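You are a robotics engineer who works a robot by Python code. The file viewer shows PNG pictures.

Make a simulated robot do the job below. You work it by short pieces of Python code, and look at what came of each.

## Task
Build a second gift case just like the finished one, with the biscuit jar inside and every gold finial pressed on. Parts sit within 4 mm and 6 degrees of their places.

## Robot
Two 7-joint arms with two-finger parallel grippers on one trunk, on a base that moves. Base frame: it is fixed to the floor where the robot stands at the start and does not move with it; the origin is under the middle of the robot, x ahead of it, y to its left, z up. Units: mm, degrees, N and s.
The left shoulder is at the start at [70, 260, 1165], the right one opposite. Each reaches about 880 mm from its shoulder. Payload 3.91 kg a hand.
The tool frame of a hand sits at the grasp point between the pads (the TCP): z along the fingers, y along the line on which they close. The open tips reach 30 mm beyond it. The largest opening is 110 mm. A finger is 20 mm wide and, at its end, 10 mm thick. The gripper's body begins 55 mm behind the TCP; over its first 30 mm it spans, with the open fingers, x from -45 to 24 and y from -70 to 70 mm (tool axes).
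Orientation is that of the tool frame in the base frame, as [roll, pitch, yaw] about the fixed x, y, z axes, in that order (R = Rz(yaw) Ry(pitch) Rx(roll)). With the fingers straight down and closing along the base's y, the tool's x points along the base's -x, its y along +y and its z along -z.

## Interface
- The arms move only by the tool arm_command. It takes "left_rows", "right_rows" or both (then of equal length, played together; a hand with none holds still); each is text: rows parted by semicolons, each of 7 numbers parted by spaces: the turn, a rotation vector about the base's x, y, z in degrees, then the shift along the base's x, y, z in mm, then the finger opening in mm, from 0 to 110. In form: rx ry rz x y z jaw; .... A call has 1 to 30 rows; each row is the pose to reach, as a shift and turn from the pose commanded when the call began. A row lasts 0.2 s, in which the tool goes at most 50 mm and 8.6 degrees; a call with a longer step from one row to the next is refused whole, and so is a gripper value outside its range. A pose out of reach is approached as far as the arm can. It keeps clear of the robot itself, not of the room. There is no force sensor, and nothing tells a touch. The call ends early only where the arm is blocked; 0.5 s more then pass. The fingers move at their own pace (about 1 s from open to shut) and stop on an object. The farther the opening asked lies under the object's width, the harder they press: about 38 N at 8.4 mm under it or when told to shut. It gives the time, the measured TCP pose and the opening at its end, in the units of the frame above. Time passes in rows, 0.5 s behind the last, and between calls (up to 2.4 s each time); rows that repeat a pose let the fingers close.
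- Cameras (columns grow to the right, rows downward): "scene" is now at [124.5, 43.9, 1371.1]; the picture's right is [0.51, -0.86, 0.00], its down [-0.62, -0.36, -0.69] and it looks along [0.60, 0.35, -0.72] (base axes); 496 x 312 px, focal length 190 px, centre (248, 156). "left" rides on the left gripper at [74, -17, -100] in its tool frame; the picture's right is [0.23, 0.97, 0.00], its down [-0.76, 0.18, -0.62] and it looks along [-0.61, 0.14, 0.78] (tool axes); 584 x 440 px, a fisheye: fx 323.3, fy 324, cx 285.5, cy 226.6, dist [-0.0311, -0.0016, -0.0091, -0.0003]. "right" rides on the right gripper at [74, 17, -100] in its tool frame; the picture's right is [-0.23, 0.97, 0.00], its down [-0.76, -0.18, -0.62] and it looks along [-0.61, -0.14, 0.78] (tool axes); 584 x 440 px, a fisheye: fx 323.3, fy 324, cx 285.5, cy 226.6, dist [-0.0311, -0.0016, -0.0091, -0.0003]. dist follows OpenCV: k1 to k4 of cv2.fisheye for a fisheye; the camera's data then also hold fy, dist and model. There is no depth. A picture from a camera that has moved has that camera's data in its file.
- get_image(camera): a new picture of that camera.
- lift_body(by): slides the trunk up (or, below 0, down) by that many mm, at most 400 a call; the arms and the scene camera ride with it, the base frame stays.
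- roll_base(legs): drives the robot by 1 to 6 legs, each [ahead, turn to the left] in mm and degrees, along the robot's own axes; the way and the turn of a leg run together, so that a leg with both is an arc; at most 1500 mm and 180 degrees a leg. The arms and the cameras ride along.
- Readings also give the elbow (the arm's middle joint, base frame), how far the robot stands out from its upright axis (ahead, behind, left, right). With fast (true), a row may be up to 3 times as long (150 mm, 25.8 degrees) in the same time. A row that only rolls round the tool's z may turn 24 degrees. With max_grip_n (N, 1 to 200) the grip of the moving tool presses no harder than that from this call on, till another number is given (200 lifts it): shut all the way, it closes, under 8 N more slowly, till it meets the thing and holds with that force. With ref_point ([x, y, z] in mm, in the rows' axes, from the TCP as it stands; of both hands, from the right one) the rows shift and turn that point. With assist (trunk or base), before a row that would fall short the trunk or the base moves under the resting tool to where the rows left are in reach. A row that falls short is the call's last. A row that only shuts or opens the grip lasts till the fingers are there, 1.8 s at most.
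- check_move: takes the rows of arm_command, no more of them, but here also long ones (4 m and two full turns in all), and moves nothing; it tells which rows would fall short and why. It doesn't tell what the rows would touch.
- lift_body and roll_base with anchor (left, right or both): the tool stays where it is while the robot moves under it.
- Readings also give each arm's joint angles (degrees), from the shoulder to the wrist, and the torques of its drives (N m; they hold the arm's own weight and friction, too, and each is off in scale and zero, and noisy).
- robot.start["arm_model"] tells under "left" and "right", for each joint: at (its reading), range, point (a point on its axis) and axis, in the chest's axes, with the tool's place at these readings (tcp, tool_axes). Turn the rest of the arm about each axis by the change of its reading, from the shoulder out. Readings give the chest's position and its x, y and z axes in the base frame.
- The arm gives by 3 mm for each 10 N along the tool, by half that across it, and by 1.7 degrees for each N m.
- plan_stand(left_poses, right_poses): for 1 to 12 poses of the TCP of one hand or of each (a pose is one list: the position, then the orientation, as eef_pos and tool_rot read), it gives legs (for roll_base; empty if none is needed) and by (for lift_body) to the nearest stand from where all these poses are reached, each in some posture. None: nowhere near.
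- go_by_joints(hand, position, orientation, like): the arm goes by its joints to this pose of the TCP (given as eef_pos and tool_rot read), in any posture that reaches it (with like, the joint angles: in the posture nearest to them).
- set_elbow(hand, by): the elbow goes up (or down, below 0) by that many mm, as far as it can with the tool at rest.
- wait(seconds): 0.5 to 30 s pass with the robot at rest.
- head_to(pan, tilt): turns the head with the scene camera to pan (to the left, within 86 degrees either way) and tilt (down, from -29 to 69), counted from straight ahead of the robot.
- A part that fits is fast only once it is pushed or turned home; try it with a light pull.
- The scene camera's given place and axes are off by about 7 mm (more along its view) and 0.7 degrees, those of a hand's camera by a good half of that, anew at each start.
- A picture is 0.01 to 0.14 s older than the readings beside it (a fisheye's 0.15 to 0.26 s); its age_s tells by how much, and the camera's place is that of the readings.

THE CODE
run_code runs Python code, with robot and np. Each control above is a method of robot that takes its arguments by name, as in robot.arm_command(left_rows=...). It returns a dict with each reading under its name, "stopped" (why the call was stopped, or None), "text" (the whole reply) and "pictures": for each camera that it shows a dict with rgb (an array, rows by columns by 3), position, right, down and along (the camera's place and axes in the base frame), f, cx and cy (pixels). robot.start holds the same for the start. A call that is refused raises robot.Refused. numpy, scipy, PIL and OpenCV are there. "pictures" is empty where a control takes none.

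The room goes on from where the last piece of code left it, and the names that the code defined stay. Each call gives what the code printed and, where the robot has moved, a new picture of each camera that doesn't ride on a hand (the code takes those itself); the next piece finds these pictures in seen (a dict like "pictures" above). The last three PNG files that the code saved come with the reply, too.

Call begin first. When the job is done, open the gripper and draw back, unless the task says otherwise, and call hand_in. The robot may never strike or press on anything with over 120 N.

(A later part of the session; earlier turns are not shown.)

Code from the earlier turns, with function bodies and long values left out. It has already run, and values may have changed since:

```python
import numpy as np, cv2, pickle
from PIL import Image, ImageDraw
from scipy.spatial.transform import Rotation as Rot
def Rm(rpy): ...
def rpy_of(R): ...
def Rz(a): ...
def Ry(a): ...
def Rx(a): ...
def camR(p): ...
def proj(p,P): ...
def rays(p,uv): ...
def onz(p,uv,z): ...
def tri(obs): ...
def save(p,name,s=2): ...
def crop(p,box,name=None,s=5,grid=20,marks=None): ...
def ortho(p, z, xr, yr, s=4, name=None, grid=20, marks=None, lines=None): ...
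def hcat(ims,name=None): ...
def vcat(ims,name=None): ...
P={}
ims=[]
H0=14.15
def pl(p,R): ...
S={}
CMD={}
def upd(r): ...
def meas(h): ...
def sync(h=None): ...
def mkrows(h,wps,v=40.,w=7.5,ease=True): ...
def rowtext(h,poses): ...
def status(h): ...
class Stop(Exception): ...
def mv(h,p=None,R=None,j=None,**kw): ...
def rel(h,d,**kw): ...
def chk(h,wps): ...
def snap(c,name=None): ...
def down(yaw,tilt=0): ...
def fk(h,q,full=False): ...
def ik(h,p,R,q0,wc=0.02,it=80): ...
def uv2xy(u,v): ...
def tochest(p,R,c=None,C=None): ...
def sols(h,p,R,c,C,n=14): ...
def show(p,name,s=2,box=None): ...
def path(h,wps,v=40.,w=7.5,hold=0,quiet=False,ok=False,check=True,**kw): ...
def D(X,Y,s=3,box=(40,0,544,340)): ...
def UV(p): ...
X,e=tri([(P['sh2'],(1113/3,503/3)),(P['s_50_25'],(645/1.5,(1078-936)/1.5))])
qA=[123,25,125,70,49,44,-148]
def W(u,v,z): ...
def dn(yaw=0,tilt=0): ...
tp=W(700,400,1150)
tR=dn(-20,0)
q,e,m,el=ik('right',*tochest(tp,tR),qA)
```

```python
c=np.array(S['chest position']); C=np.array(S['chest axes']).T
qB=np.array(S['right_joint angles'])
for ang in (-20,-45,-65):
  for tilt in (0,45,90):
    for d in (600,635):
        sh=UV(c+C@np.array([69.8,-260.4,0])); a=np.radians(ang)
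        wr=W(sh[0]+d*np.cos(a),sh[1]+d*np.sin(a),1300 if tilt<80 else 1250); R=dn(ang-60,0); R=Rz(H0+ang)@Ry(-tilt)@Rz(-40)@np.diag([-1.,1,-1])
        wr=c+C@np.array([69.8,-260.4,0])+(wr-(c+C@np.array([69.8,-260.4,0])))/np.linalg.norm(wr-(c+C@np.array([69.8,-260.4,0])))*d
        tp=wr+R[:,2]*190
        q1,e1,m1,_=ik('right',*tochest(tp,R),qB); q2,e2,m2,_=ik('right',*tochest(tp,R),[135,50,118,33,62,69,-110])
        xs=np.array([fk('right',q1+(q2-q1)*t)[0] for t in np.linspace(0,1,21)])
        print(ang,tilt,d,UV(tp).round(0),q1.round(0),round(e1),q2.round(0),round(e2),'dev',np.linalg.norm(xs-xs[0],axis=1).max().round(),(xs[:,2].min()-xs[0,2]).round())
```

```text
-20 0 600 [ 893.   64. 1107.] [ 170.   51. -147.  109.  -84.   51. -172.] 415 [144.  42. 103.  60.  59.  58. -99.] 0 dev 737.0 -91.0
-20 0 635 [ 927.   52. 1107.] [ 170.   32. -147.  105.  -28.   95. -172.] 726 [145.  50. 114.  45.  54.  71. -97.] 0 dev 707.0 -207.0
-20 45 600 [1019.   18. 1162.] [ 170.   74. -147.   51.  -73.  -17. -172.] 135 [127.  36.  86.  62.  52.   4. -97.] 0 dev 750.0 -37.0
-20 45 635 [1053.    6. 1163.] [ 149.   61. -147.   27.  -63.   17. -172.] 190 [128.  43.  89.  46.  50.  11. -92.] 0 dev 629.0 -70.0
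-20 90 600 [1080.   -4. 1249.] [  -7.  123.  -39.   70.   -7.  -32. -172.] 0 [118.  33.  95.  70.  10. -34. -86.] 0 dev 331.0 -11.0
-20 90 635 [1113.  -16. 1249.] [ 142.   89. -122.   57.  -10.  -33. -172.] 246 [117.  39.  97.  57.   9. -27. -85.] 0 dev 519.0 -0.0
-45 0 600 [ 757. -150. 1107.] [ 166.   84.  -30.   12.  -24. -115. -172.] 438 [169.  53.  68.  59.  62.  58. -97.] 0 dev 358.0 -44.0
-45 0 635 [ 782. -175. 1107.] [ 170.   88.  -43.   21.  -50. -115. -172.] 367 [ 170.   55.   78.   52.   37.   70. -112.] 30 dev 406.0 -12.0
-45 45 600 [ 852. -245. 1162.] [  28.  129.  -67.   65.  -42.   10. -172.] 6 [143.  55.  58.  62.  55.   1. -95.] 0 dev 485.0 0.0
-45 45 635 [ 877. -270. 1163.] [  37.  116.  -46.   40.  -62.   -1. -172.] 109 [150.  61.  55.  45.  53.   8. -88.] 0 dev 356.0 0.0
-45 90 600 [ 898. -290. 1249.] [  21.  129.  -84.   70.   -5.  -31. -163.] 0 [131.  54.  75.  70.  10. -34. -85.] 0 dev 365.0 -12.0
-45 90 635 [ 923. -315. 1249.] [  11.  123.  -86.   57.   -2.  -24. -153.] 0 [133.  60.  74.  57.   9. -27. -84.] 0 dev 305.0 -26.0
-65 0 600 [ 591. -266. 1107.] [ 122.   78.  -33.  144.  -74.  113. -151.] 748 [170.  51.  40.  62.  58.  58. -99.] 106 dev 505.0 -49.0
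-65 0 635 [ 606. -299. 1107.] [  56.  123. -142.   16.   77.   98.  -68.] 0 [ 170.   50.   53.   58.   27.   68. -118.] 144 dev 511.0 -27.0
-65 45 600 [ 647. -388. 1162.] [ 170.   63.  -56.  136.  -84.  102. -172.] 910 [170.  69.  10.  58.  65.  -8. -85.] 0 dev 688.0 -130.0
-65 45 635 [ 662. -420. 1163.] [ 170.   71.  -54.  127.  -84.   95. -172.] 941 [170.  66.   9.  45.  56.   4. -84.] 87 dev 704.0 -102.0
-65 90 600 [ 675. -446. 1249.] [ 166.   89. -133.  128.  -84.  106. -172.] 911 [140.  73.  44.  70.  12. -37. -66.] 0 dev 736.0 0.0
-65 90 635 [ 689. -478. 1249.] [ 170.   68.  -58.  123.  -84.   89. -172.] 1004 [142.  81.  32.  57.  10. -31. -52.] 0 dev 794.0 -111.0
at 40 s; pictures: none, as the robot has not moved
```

```python
def jsim(h,qa,qb):
    c=np.array(S['chest position']); C=np.array(S['chest axes']).T
    qa=np.array(qa,float); qb=np.array(qb,float)
    F=[fk(h,qa+(qb-qa)*t,True) for t in np.linspace(0,1,21)]
    xs=np.array([UV(c+C@f[0]) for f in F]); el=np.array([UV(c+C@f[2][3]) for f in F])
    d=xs[-1]-xs[0]; L=np.linalg.norm(d); t=np.clip((xs-xs[0])@d/max(L*L,1e-9),0,1); dev=np.linalg.norm(xs-xs[0]-t[:,None]*d,axis=1).max()
    print('from',xs[0].round(),'to',xs[-1].round(),'dev',round(dev),'min',xs.min(0).round(),'max',xs.max(0).round(),'elbow max',el.max(0).round())
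def jpose(h,q):
    c=np.array(S['chest position']); C=np.array(S['chest axes']).T; x,R=fk(h,q); return c+C@x,C@R
qs=[qB,[135,60,-125,90,-40,20,-120],[115,105,-115,60,-20,0,-90],[97,112,-100,10,0,0,-90],[97,112,100,10,0,0,-90],[135,80,100,30,20,40,-100],[145,45,110,65,55,58,-120]]
for a,b in zip(qs[:-1],qs[1:]): jsim('right',a,b)
```

```text
from [ 641.  659. 1159.] to [ 861.  562. 1177.] dev 25 min [ 641.  562. 1159.] max [ 861.  660. 1177.] elbow max [ 681.  414. 1453.]
from [ 861.  562. 1177.] to [1043.  -48.  997.] dev 106 min [861. -48. 997.] max [1072.  562. 1177.] elbow max [ 682.  157. 1301.]
from [1043.  -48.  997.] to [ 770. -504. 1119.] dev 69 min [ 770. -504.  997.] max [1043.  -48. 1119.] elbow max [ 566.  -40. 1145.]
from [ 770. -504. 1119.] to [ 613. -571. 1100.] dev 102 min [ 610. -574. 1100.] max [ 770. -504. 1212.] elbow max [ 521.  -71. 1178.]
from [ 613. -571. 1100.] to [ 856. -296.  941.] dev 69 min [ 613. -571.  932.] max [ 856. -296. 1100.] elbow max [ 632.   18. 1186.]
from [ 856. -296.  941.] to [ 884.   89. 1059.] dev 41 min [ 856. -296.  941.] max [ 908.   89. 1059.] elbow max [ 664.  168. 1361.]
at 40 s; pictures: none, as the robot has not moved
```

```python
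print(chk('right',[(W(760,450,1160),dn(-50,10)),(W(790,200,1160),dn(-100,0)),(W(700,-100,1160),dn(-130,0)),(W(560,-250,1160),dn(-160,0))]))
q=qB
for p,R in [(W(760,450,1160),dn(-50,10)),(W(790,200,1160),dn(-100,0)),(W(700,-100,1160),dn(-130,0)),(W(560,-250,1160),dn(-160,0))]:
    q,e,m,el=ik('right',*tochest(p,R),q); print(q.round(),round(e),round(m))
qs=[q,[100,116,-100,4,0,0,-90],[100,116,100,4,0,0,-90],[165,75,80,50,30,45,-100],[165,48,85,75,55,55,-110]]
for a,b in zip(qs[:-1],qs[1:]): jsim('right',a,b)
print(sols('right',W(560,-250,1160),dn(-160,0),c,C))
print(sols('right',W(760,-50,1160),dn(-40,0),c,C))
```

```text
right hand would fall short: row 2, 3, 4 (row 2: joint 3, 5 at its end (1 is at the shoulder); short by 210.0 mm and 42.0 degrees; another posture of the arm reaches the last pose; with assist the robot looks for a place from which the rows are in reach)
[ 149.   32. -147.   95.  -80.   39. -136.] 0 0
[ 170.   61. -147.   91.  -84.   31. -123.] 179 0
[ 170.   57.  -55.    2.  -84. -115. -108.] 387 0
[ 170.   53.  -62.    2.  -84. -115.  -57.] 555 0
from [ 837.  -60. 1407.] to [ 669. -550. 1097.] dev 293 min [ 669. -550.  985.] max [ 947.  -58. 1407.] elbow max [ 645.   85. 1415.]
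from [ 669. -550. 1097.] to [ 605. -572. 1086.] dev 41 min [ 603. -574. 1086.] max [ 669. -550. 1132.] elbow max [ 499.  -81. 1167.]
from [ 605. -572. 1086.] to [ 783. -226.  899.] dev 117 min [ 605. -572.  861.] max [ 783. -226. 1086.] elbow max [ 619.   10. 1232.]
from [ 783. -226.  899.] to [ 785.  -38. 1068.] dev 12 min [ 783. -226.  899.] max [ 795.  -38. 1068.] elbow max [ 618.   92. 1388.]
[(array([  12.53,  137.6 , -138.83,   67.03,   52.77,   63.7 ,  -51.53]), np.float64(8.172916563466487), array([ 459.72,  133.16, 1418.77])), (array([  28.34,  142.78,  -96.9 ,   64.53,  -60.81,   62.2 , -128.55]), np.float64(4.222246067835357), array([ 416.15,   92.61, 1411.52]))]
[(array([ 156.62,   37.74,   74.04,   75.73,   65.98,   54.08, -138.56]), np.float64(13.375085852325952), array([ 540.57,  299.09, 1425.85])), (array([ 12.84, 135.41, -50.67,  73.36, -73.99,  50.95, 140.02]), np.float64(10.005949551558231), array([ 492.67,  164.11, 1415.11])), (array([ -26.8 ,  140.25, -110.36,   72.73,   75.78,   50.14, -133.03]), np.float64(6.7466286877738355), array([ 553.31,  302.73, 1412.45])), (array([  6.5 , 141.71, -62.15,  79.87, -48.18,  58.67, 154.96]), np.float64(5.287770895177459), array([ 479.67,  194.68, 1444.31]))]
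at 40 s; pictures: scene
```

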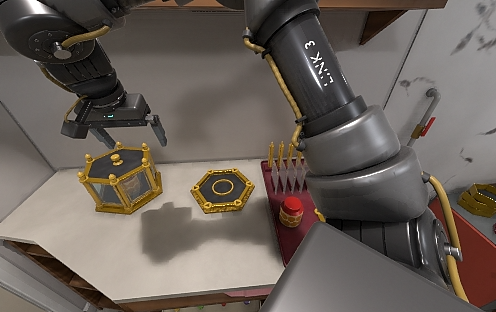

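```python
qs=[qB,[102,-14,-130,4,0,0,-130],[102,-14,115,4,0,0,-130],[143,-12,116,105,56,45,-125]]
for a,b in zip(qs[:-1],qs[1:]): jsim('right',a,b)
qs=[qB,[120,-8,-130,50,-30,0,-140],[105,-14,-130,4,0,0,-130],[105,-14,115,4,0,0,-130],[125,-14,115,55,20,10,-130],[143,-12,116,105,56,45,-125]]
for a,b in zip(qs[:-1],qs[1:]): jsim('right',a,b)
```

```text
from [ 641.  659. 1159.] to [ 761. 1023. 1319.] dev 79 min [ 641.  659. 1158.] max [ 761. 1029. 1319.] elbow max [ 548.  599. 1453.]
from [ 761. 1023. 1319.] to [ 809.  992. 1329.] dev 54 min [ 750.  987. 1319.] max [ 810. 1025. 1376.] elbow max [ 558.  600. 1271.]
from [ 809.  992. 1329.] to [ 748.  406. 1164.] dev 214 min [ 748.  406. 1164.] max [ 987.  992. 1329.] elbow max [ 557.  571. 1457.]
from [ 641.  659. 1159.] to [ 663.  998. 1205.] dev 23 min [ 641.  659. 1156.] max [ 664.  998. 1205.] elbow max [ 540.  553. 1453.]
from [ 663.  998. 1205.] to [ 754. 1017. 1362.] dev 29 min [ 663.  998. 1205.] max [ 754. 1037. 1362.] elbow max [ 523.  596. 1333.]
from [ 754. 1017. 1362.] to [ 803.  985. 1373.] dev 54 min [ 742.  979. 1362.] max [ 803. 1018. 1419.] elbow max [ 555.  597. 1290.]
from [ 803.  985. 1373.] to [ 991.  661. 1361.] dev 49 min [ 803.  661. 1361.] max [ 991.  985. 1383.] elbow max [ 555.  568. 1368.]
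from [ 991.  661. 1361.] to [ 748.  406. 1164.] dev 71 min [ 748.  406. 1164.] max [ 991.  661. 1361.] elbow max [ 519.  532. 1457.]
at 40 s; pictures: none, as the robot has not moved
```

```python
r=upd(robot.roll_base(legs=[[-350,0]])); print(r['stopped'],S['robot x, y, heading']); sync()
def gj(h,q):
    p,R=jpose(h,q)
    try:
        r=upd(robot.go_by_joints(hand=h,position=list(p),orientation=list(rpy_of(R)),like=list(map(float,q)))); sync(h); print(r['stopped'],status(h)); return True
    except robot.Refused as ex: print('refused',ex); return False
if not gj('right',[143,-12,116,105,56,45,-125]):
    for q in [[120,-8,-130,50,-30,0,-140],[105,-10,-130,8,0,0,-130],[105,-10,115,8,0,0,-130],[125,-12,115,55,20,10,-130],[143,-12,116,105,56,45,-125]]:
        if not gj('right',q): break
```

```text
None [-171.1, 116.8, 59.6]
refused it found no way there; nothing moved
None right t=45 pos [ 218.6  828.4 1205.5] err [0. 0. 0.] rerr [0. 0. 0.] gap 110.1 q [ 119.3   -6.9 -126.    50.4  -32.4   -1.9 -143.2]
refused it found no way there; nothing moved
at 45 s; pictures: scene
```

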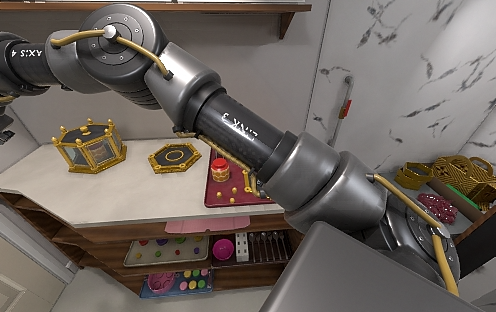

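```python
done=False
for q in [[125,-12,115,55,20,10,-130],[110,-12,115,35,0,0,-130],[110,0,115,35,0,0,-100],[100,0,100,30,0,0,-60],[90,0,60,40,0,-20,-20]]:
    print(q); jsim('right',S['right_joint angles'],q)
    if gj('right',q): done=True; break
```

```text
[125, -12, 115, 55, 20, 10, -130]
from [ 415.  750. 1206.] to [ 758.  394. 1357.] dev 717 min [  89.  201. 1206.] max [ 769.  790. 1886.] elbow max [ 285.  305. 1391.]
stopped (right hand): the arm was blocked; the commanded pose is now the measured one right t=50 pos [ 685.3  517.7 1469.4] err [0. 0. 0.] rerr [0. 0. 0.] gap 110.0 q [ 91.9   2.8  45.2  57.4  -6.3 -29.4 -70.9]
at 50 s; pictures: scene
```

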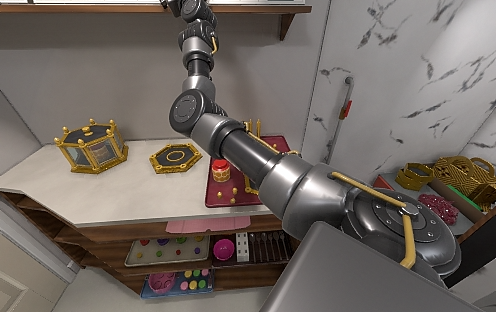

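```python
print(UV(meas('right')[0]),meas('right')[1],S['right_joint torques'])
upd(robot.head_to(pan=-45,tilt=5)); p=snap('scene','sh3'); crop(p,(0,0,496,312),'a.png',s=3)
p=snap('right'); save(p,'b.png')
```

```text
[ 791.06  334.46 1469.4 ] [[ 0.58 -0.43  0.69]
 [-0.09  0.81  0.58]
 [-0.81 -0.4   0.43]] [11.14, 8.07, 3.59, 0.97, 3.93, -0.65, -0.28]
at 51 s; pictures: scene, a.png, b.png
```

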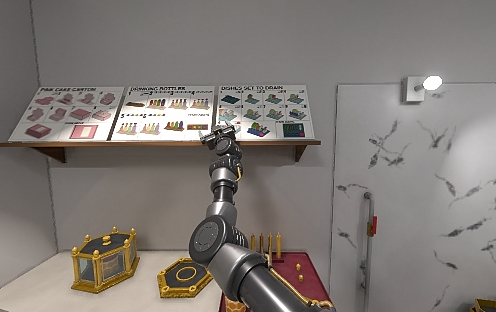

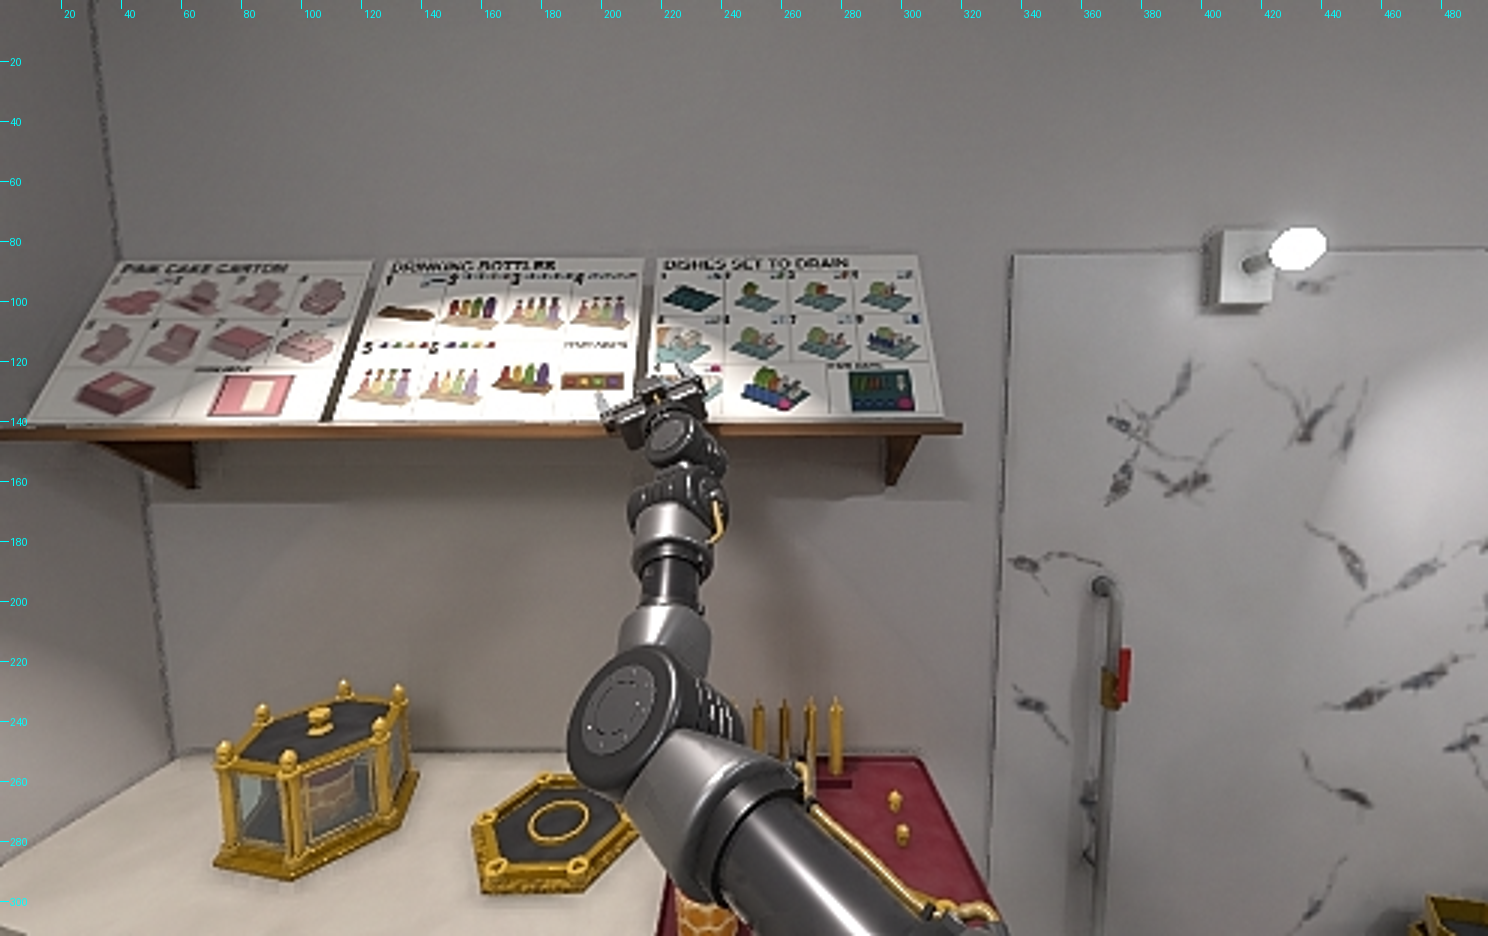

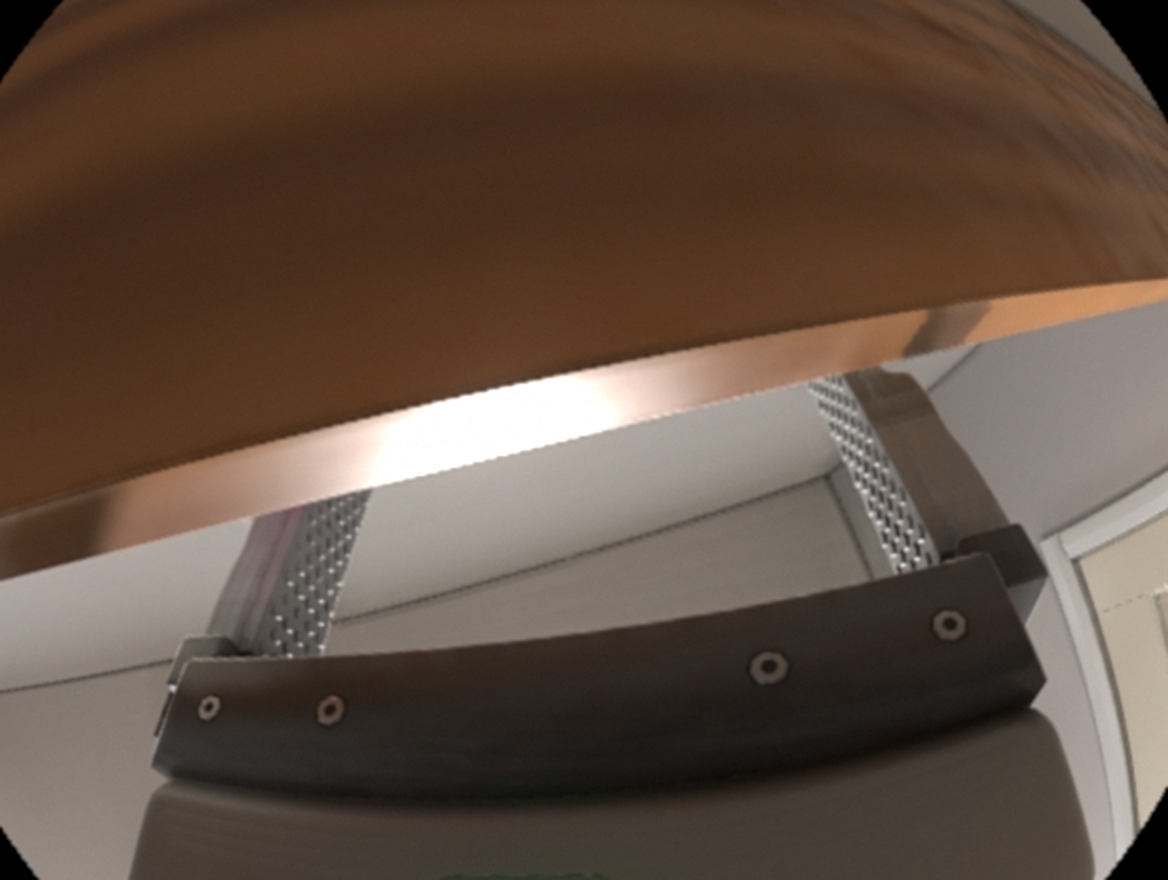

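```python
sync('right'); p0=CMD['right'][0]
path('right',[(p0+W(-20,0,10),None,None,8),(p0+W(-140,0,10),None,None,25)])
print(S['right_joint torques'])
p=snap('scene','sh4'); crop(p,(0,40,400,200),'a.png',s=4)
```

```text
STOPPED None
right t=53 pos [ 556.1  486.3 1467.9] err [  6.35   2.42 -10.2 ] rerr [-0.97  1.08 -0.76] gap 110.0 q [ 83.3 -11.5  33.5  92.6  11.1 -48.1 -76.8]
Traceback (most recent call last):
  File "code25", line 3, in <module>
    path('right',[(p0+W(-20,0,10),None,None,8),(p0+W(-140,0,10),None,None,25)])
    ~~~~^^^^^^^^^^^^^^^^^^^^^^^^^^^^^^^^^^^^^^^^^^^^^^^^^^^^^^^^^^^^^^^^^^^^^^^
Stop: None
at 53 s; pictures: scene
```

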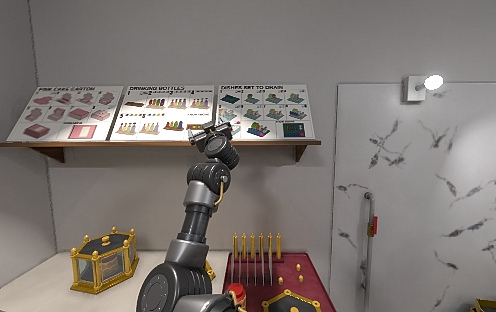

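```python
print(S['right_joint torques'])
p=snap('scene','sh4')
# warp both pictures on the plane of the sheets
def plane_view(p):
    vs=np.linspace(1250,-150,1400); ts=np.linspace(1.15,-0.2,400); V,T=np.meshgrid(vs,ts)
    U=800+T*200; Z=1440+T*250; a=np.radians(H0)
    X=np.c_[(U*np.cos(a)-V*np.sin(a)).ravel(),(U*np.sin(a)+V*np.cos(a)).ravel(),Z.ravel()]
    uv=proj(p,X).astype(np.float32)
    return Image.fromarray(cv2.remap(p['rgb'],uv[:,0].reshape(V.shape),uv[:,1].reshape(V.shape),cv2.INTER_CUBIC))
vcat([plane_view(P['sh2']),plane_view(p)],'a.png')
p0,R0=CMD['right']
mv('right',W(600,330,1330),R0)
q=np.array(S['right_joint angles'])
for j3 in (60,85,110):
    q0=q.copy(); q0[2]=j3; qq,e,m,el=ik('right',*tochest(*CMD['right']),q0,wc=0); print(qq.round(),e,m,el.round())
```

```text
[25.08, -1.08, -5.62, 2.8, -1.53, 0.41, -0.03]
right t=55 pos [ 504.9  467.6 1329.8] err [ 3.78  0.94 -0.2 ] rerr [-0.06  0.01  0.18] gap 110.0 q [ 57.  -10.5  22.8 114.2   6.5 -49.1 -59.6]
[ 64. -23.  39. 115.  -4. -49. -70.] 4.61991858674756e-13 0.20650237410294636 [ 402. -132. -133.]
[ 65. -23.  40. 115.  -4. -49. -71.] 0.0003951276577404674 0.0 [ 402. -131. -131.]
[ 65. -23.  40. 115.  -4. -49. -71.] 0.00482819048675703 0.0 [ 402. -131. -131.]
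at 55 s; pictures: scene, a.png
```

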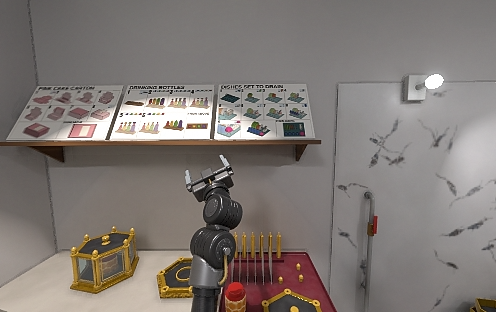

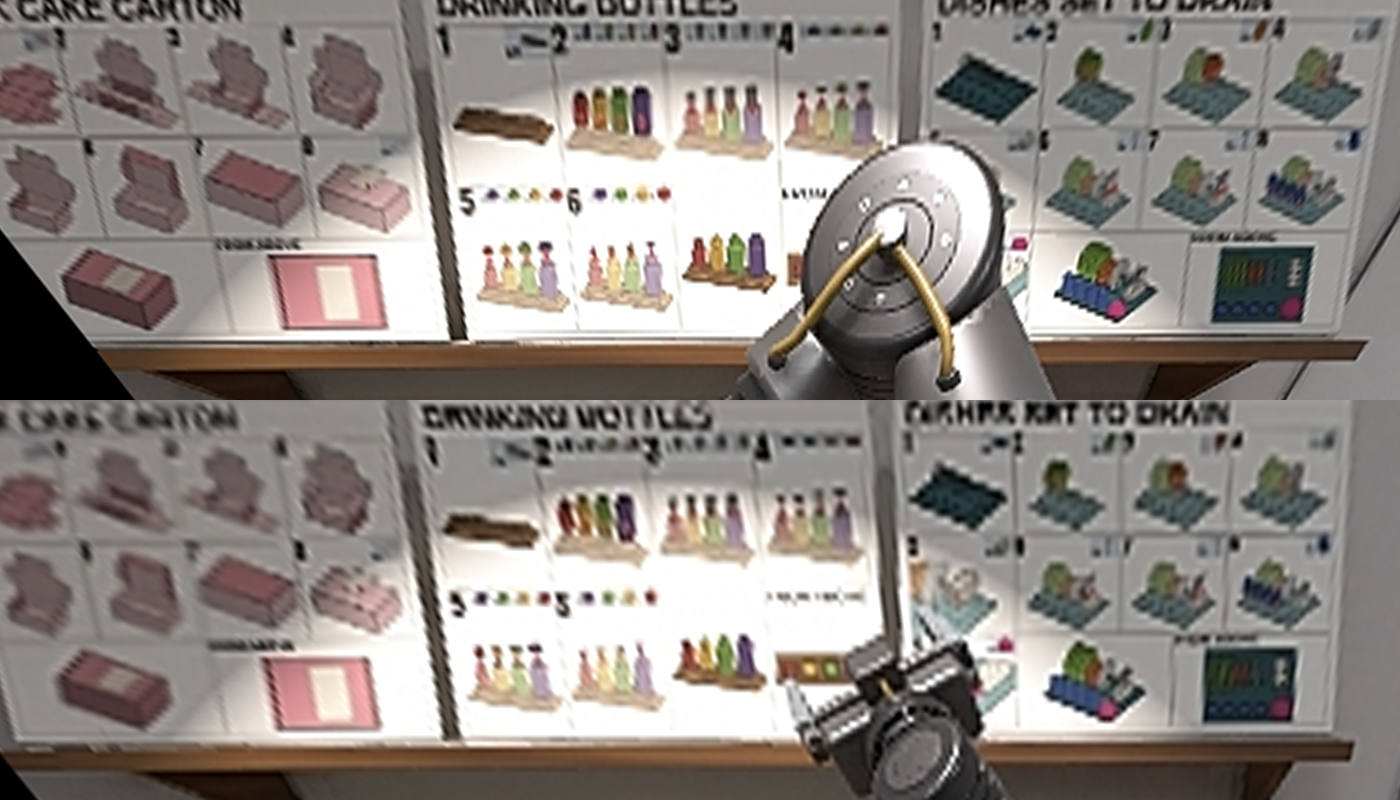

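```python
qs=[S['right_joint angles'],[65,15,50,110,0,-35,-70],[92,22,82,105,15,-15,-90],[122,22,104,98,40,20,-110],[143,8,114,100,56,48,-125]]
for a,b in zip(qs[:-1],qs[1:]): jsim('right',a,b)
```

```text
from [ 603.  329. 1330.] to [ 684.  -57. 1368.] dev 34 min [ 603.  -57. 1330.] max [ 689.  329. 1368.] elbow max [ 418.  295. 1033.]
from [ 684.  -57. 1368.] to [ 612. -328. 1176.] dev 59 min [ 612. -328. 1176.] max [ 684.  -57. 1368.] elbow max [ 457.  174. 1183.]
from [ 612. -328. 1176.] to [ 606. -141. 1001.] dev 54 min [ 603. -328. 1001.] max [ 612. -141. 1176.] elbow max [ 457.  143. 1341.]
from [ 606. -141. 1001.] to [ 538.   68. 1125.] dev 24 min [ 538. -141. 1001.] max [ 606.   68. 1125.] elbow max [ 424.  129. 1456.]
at 55 s; pictures: none, as the robot has not moved
```

```python
qs=[[55,5,40,118,3,-45,-65],[60,17,55,120,0,-35,-70],[78,20,70,114,8,-25,-80],[95,22,84,108,15,-15,-90],[112,20,97,104,28,0,-100],[128,17,106,101,42,22,-112],[143,8,114,100,56,48,-125]]
for q in qs:
    jsim('right',S['right_joint angles'],q)
    if not gj('right',q) or S['stopped']: break
    if np.abs(np.array(S['right_joint angles'])-q).max()>20: print('posture differs'); break
```

```text
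from [ 603.  329. 1330.] to [ 668.   92. 1311.] dev 15 min [ 603.   92. 1311.] max [ 668.  329. 1330.] elbow max [360. 295. 987.]
None right t=57 pos [ 626.6  252.4 1311.2] err [0. 0. 0.] rerr [0. 0. 0.] gap 110.0 q [ 79.7 -11.7  74.8 117.6 -28.4 -46.7 -80.8]
posture differs
at 57 s; pictures: scene
```

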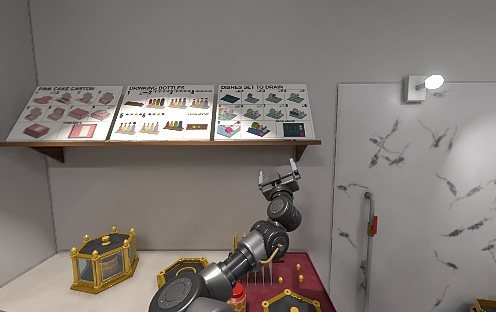

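```python
p0,R0=CMD['right']; print(UV(p0),R0)
r=upd(robot.set_elbow(hand='right',by=150)); print(r['text'][:200]); print(status('right'),UV(S['right_elbow']))
print(chk('right',[(W(620,20,1250),dn(-20,60)),(W(580,50,1170),dn(-20,20)),(W(560,80,1150),dn(-20,0))]))
```

```text
[ 669.29   91.56 1311.2 ] [[ 0.48  0.03  0.88]
 [-0.39  0.9   0.18]
 [-0.79 -0.43  0.44]]
time: 58.3
left_eef_pos: [-294.6, 650.5, 1150.5]
left_tool_rot: [-179.9, 0.1, -120.0]
left_finger_gap: 110.1
left_joint angles: [-16.1, 138.6, 31.6, 120.1, -67.8, 42.2, 149.8]
left_joint torques: [12.
right t=58 pos [ 626.7  252.7 1311.5] err [0.1 0.3 0.3] rerr [ 0.05 -0.04 -0.08] gap 110.0 q [105.5 -12.6 107.8 116.5 -53.4 -51.5 -95. ] [ 313.17  318.92 1256.  ]
every row is in reach
at 58 s; pictures: scene
```

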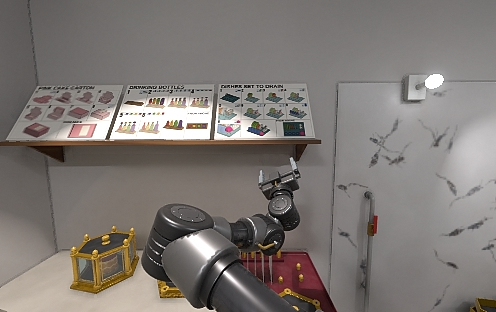

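```python
path('right',[(W(620,20,1250),dn(-20,60)),(W(560,50,1190),dn(-20,20)),(W(520,80,1170),dn(-20,0))])
print(UV(S['right_elbow']),UV(S['chest position']),S['robot x, y, heading'])
```

```text
right t=62 pos [ 483.8  205.2 1169.8] err [-0.87  0.51 -0.2 ] rerr [-0.1   0.01  0.05] gap 110.0 q [ 152.1    1.4  120.8  104.3   39.9   52.3 -137.1]
[ 256.18  128.88 1490.6 ] [-136.03  150.52 1165.3 ] [-171.0, 116.9, 60.0]
at 62 s; pictures: scene
```

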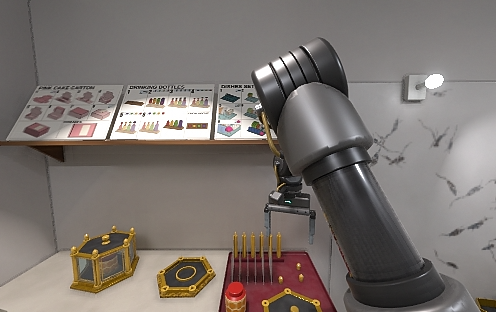

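```python
r=upd(robot.lift_body(by=-65)); print(r['stopped'])
r=upd(robot.roll_base(legs=[[372,0]])); print(r['stopped'],S['robot x, y, heading'],UV(S['chest position'])); sync()
print(UV(CMD['right'][0]),UV(S['right_elbow']))
upd(robot.head_to(pan=-50,tilt=35))
p=snap('right','R1'); show(p,'a.png',s=3,box=(40,0,544,340))
```

```text
None
None [17.0, 428.8, 59.6] [ 120.63  413.04 1099.7 ]
[ 775.82  341.09 1103.3 ] [ 512.62  390.94 1426.2 ]
at 68 s; pictures: scene, a.png
```

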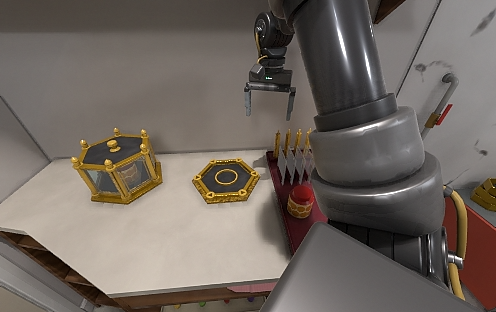

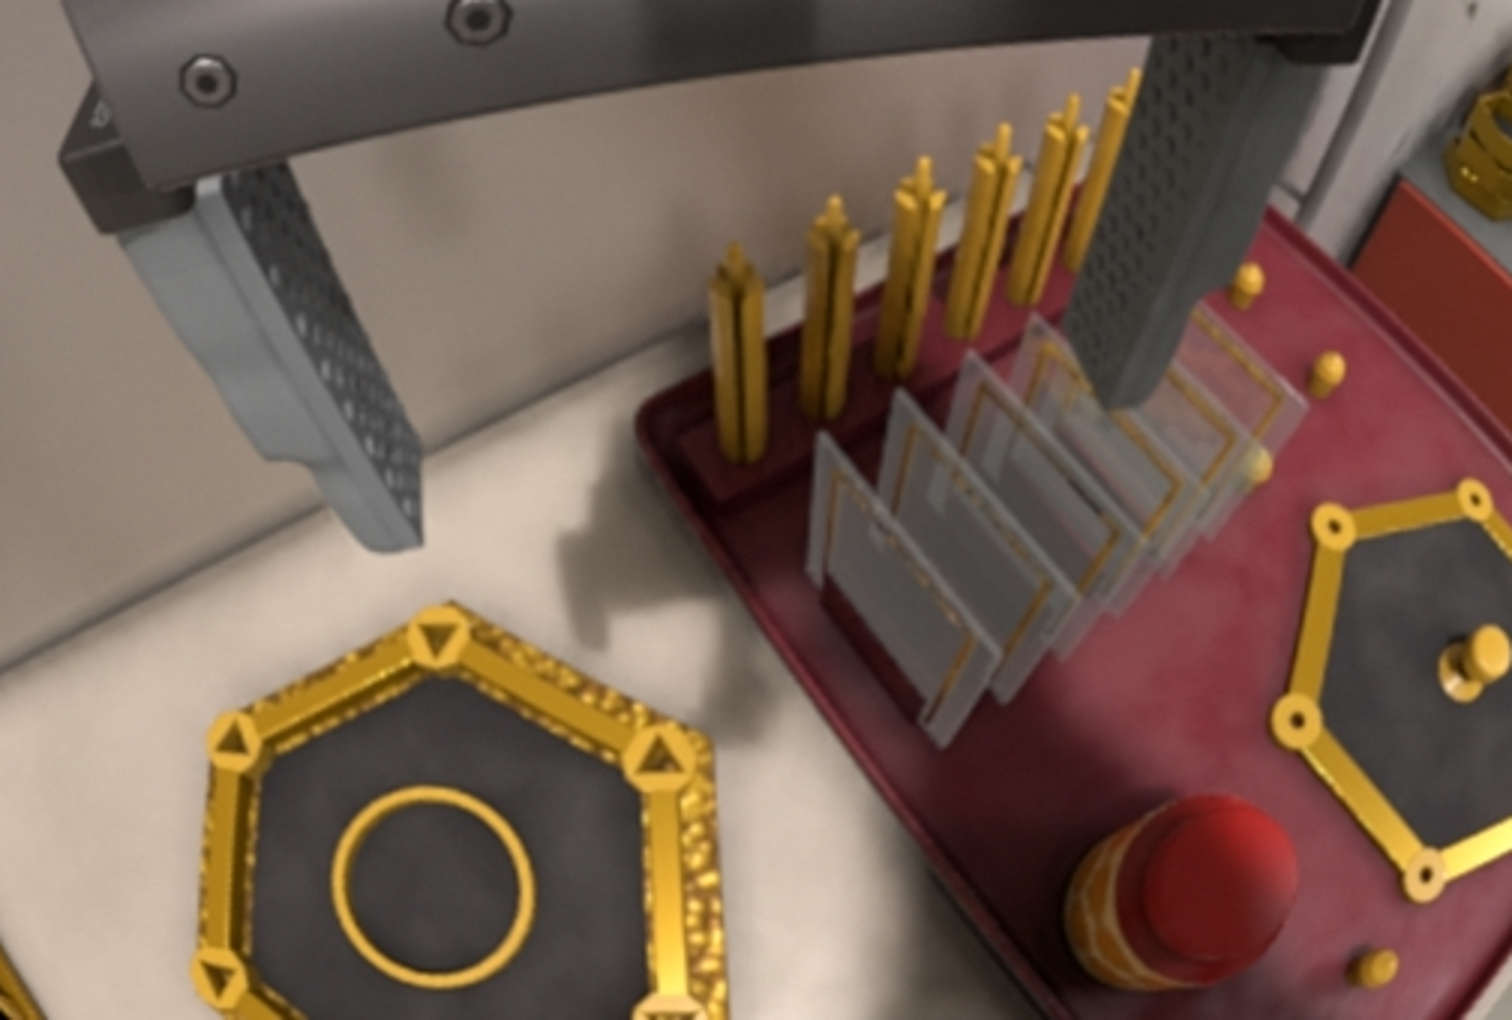

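```python
views=[(790,470,1060,0,0),(830,470,980,0,0),(830,470,930,0,0),(800,420,1000,-45,0),(800,400,1000,-90,0),(760,420,1000,-135,0),(760,470,1000,-180,0),(770,500,1000,-225,0),(800,520,1000,-270,0)]
print(chk('right',[(W(u,v,z),dn(y,t)) for u,v,z,y,t in views]))
CV=[]
for i,(u,v,z,y,t) in enumerate(views):
    mv('right',W(u,v,z),dn(y,t),w=15,hold=1); p=snap('right',f'C{i}'); CV.append(p)
ims=[show(p,None,s=1,box=(0,0,584,340)) for p in CV]
vcat([hcat(ims[0:3]),hcat(ims[3:6]),hcat(ims[6:9])],'a.png')
```

```text
right hand would fall short: row 8, 9 (row 8: joint 5, 7 at its end (1 is at the shoulder); short by 7.0 mm and 88.0 degrees; another posture of the arm reaches the last pose; with assist the robot looks for a place from which the rows are in reach)
right t=69 pos [ 650.9  649.  1059.6] err [-0.23  0.14 -0.4 ] rerr [0.05 0.22 0.05] gap 110.0 q [ 140.2   -4.4  128.6   95.4   51.8   46.9 -134.2]
right t=71 pos [690.3 654.5 982.2] err [ 0.38 -4.14  2.2 ] rerr [ 0.05  0.22 -0.05] gap 110.0 q [ 128.9   -0.2  127.6   90.5   52.3   38.6 -134.7]
right t=72 pos [689.4 655.8 931.5] err [-0.52 -2.84  1.5 ] rerr [0.05 0.22 0.05] gap 110.0 q [ 123.3   -0.2  128.    91.7   51.4   32.3 -135.8]
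Traceback (most recent call last):
  File "code32", line 6, in <module>
    mv('right',W(u,v,z),dn(y,t),w=15,hold=1); p=snap('right',f'C{i}'); CV.append(p)
    ~~^^^^^^^^^^^^^^^^^^^^^^^^^^^^^^^^^^^^^^
Refused: row 1 steps farther than a row can; nothing moved
at 72 s; pictures: scene
```

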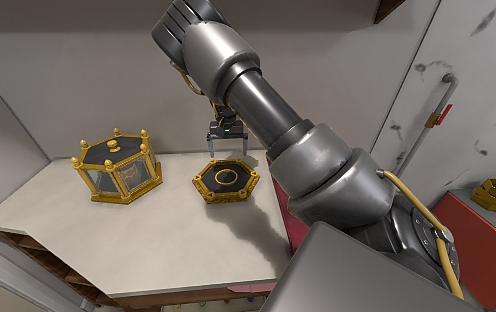

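```python
for i,(u,v,z,y,t) in enumerate(views):
    if i<3: continue
    try: mv('right',W(u,v,z),dn(y,t),hold=1)
    except Stop as e: print(e); break
    p=snap('right',f'C{i}'); CV.append(p)
ims=[show(p,None,s=1,box=(0,0,584,340)) for p in CV]
vcat([hcat(ims[i:i+3]) for i in range(0,len(ims),3)],'a.png')
for p in CV:
    e,R=p['meas']; c_,C_=p['cmd']; print(R.T@(p['position']-e), C_.T@(p['position']-c_), np.degrees(Rot.from_matrix(R.T@camR(p)@(CV[0]['meas'][1].T@camR(CV[0])).T).as_rotvec()), p['chest'])
```

```text
right t=74 pos [ 671.6  600.9 1001.4] err [-1.45 -1.93  1.4 ] rerr [ 0.21 -0.24 -0.05] gap 110.0 q [ 136.    -0.7  126.   102.5   46.    37.7 -101.5]
right t=76 pos [ 677.7  581.6 1001.1] err [-0.24 -1.83  1.1 ] rerr [ 0.12 -0.07  0.15] gap 110.0 q [139.2   2.3 129.1 104.1  38.7  38.7 -61.8]
right t=78 pos [ 633.1  593.1 1004. ] err [-1.17  0.05  4.  ] rerr [-0.02 -0.22 -0.25] gap 110.0 q [140.6  -4.  129.4 111.4  40.   35.7 -15. ]
right t=80 pos [ 621.3  641.  1002.6] err [-0.74 -0.53  2.6 ] rerr [-0.   -0.   -0.05] gap 110.0 q [137.2  -7.9 130.4 106.5  46.4  36.5  39.7]
right t=81 pos [ 622.3  671.6 1001.6] err [-2.11 -1.46  1.6 ] rerr [-0.17  0.1  -0.15] gap 110.0 q [135.7  -8.1 132.8 101.1  47.5  38.3  90.4]
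right t=83 pos [ 647.4  699.6 1000.6] err [-1.21 -0.19  0.6 ] rerr [-0.    0.   -0.35] gap 110.0 q [132.   -5.4 132.7  91.2  51.4  41.1 141.8]
[  75.51   17.03 -100.01] [ 75.37  16.98 -99.9 ] [0. 0. 0.] [  15.1  428.9 1099. ]
[ 74.98  18.71 -98.41] [  75.26   14.5  -100.9 ] [ 0.08 -0.01 -0.21] [  15.6  428.5 1100.7]
[ 72.89  16.78 -99.82] [  73.76   13.91 -101.6 ] [ 0.04 -0.07 -0.18] [  15.7  428.4 1100.7]
[ 73.71  16.67 -99.44] [  74.13   13.82 -100.8 ] [-0.08  0.11 -0.29] [  16.   428.7 1100.3]
[ 74.15  16.04 -99.14] [  72.3    14.99 -100.4 ] [-0.14 -0.01 -0.09] [  15.5  428.5 1100.3]
[ 72.55  18.11 -97.91] [  71.75   17.05 -102.1 ] [-0.13  0.07 -0.21] [  15.   427.3 1099.9]
[ 73.74  17.59 -98.7 ] [  72.87   17.99 -101.3 ] [-0.07  0.09 -0.19] [  15.1  427.  1100.4]
[ 74.48  16.73 -98.84] [  73.37   18.92 -100.5 ] [ 0.05  0.16 -0.3 ] [  16.   428.7 1101.7]
[ 75.38  16.76 -99.3 ] [ 75.16  18.44 -99.9 ] [-0.14  0.15 -0.3 ] [  15.2  429.5 1100.7]
at 83 s; pictures: scene, a.png
```

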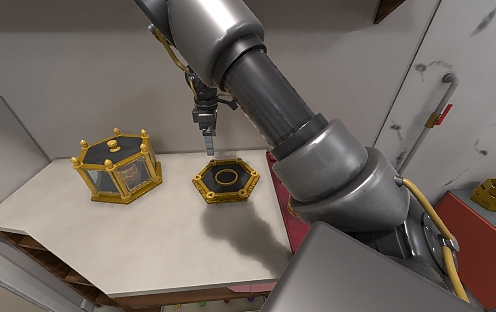

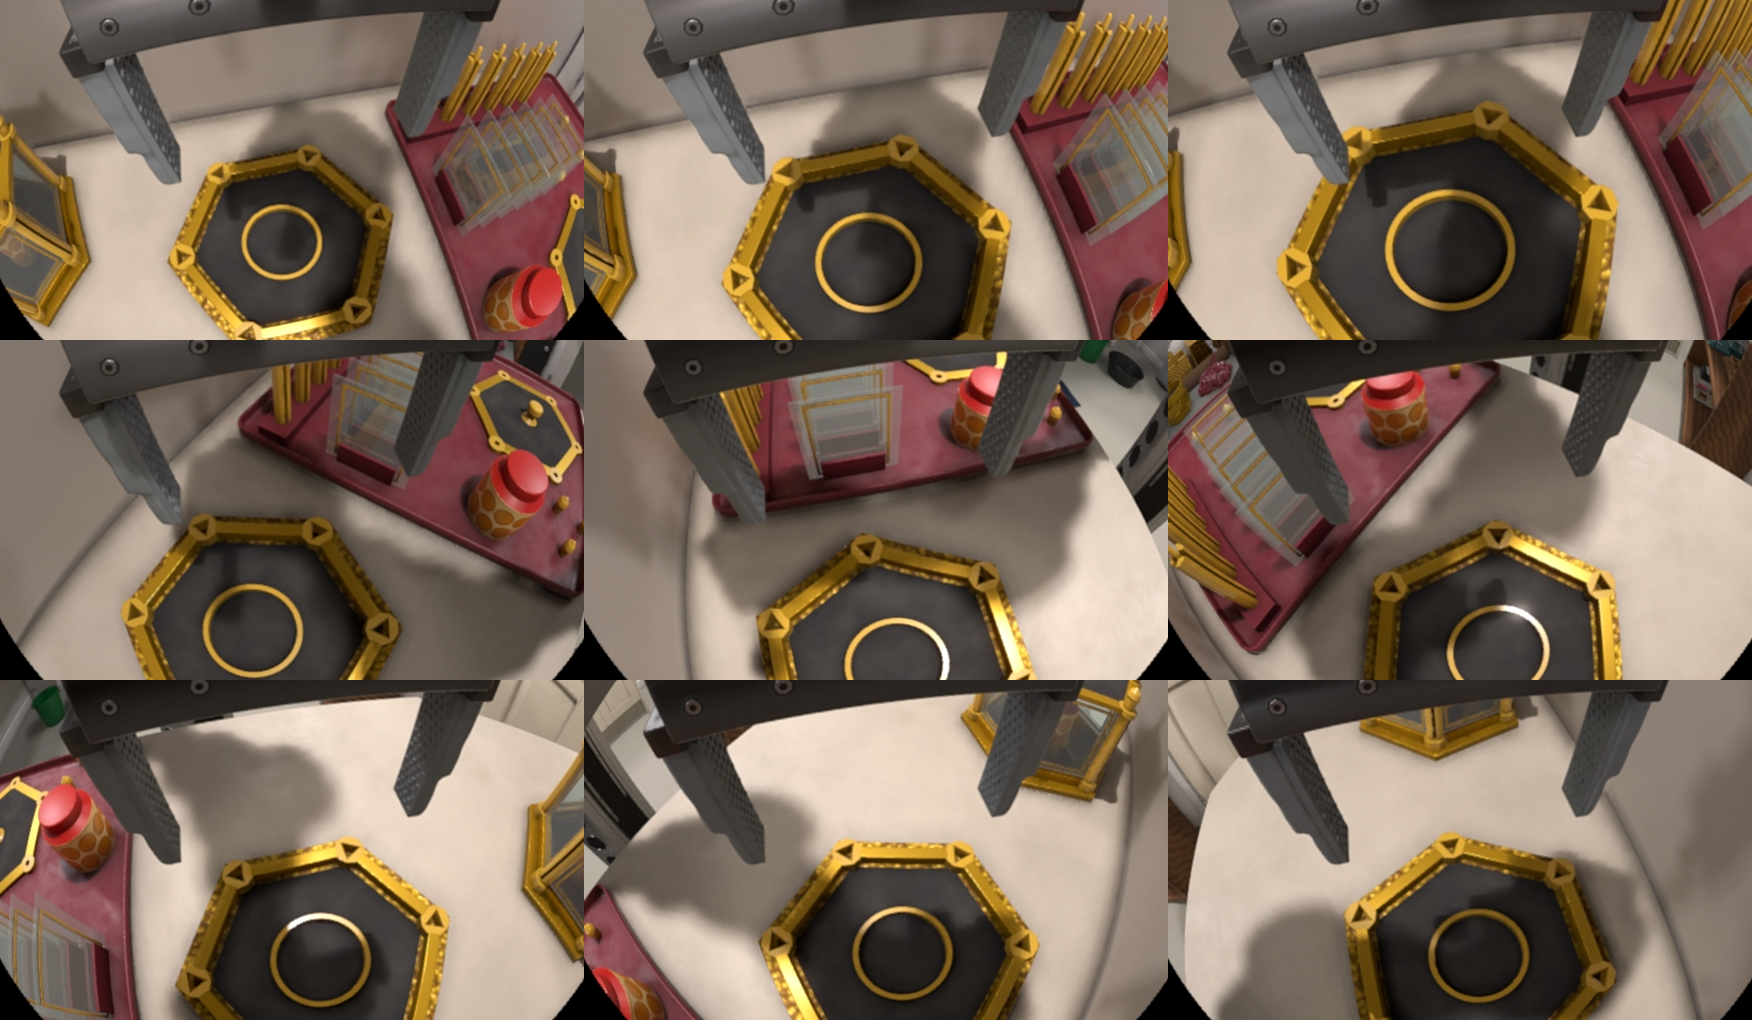

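```python
ortho(P['C0'],830,(520,800),(520,800),s=4,name='a.png')
ortho(P['C2'],830,(520,800),(520,800),s=4,name='b.png')
ortho(P['C6'],830,(520,800),(520,800),s=4,name='c.png')
```

```text
at 83 s; pictures: a.png, b.png, c.png
```

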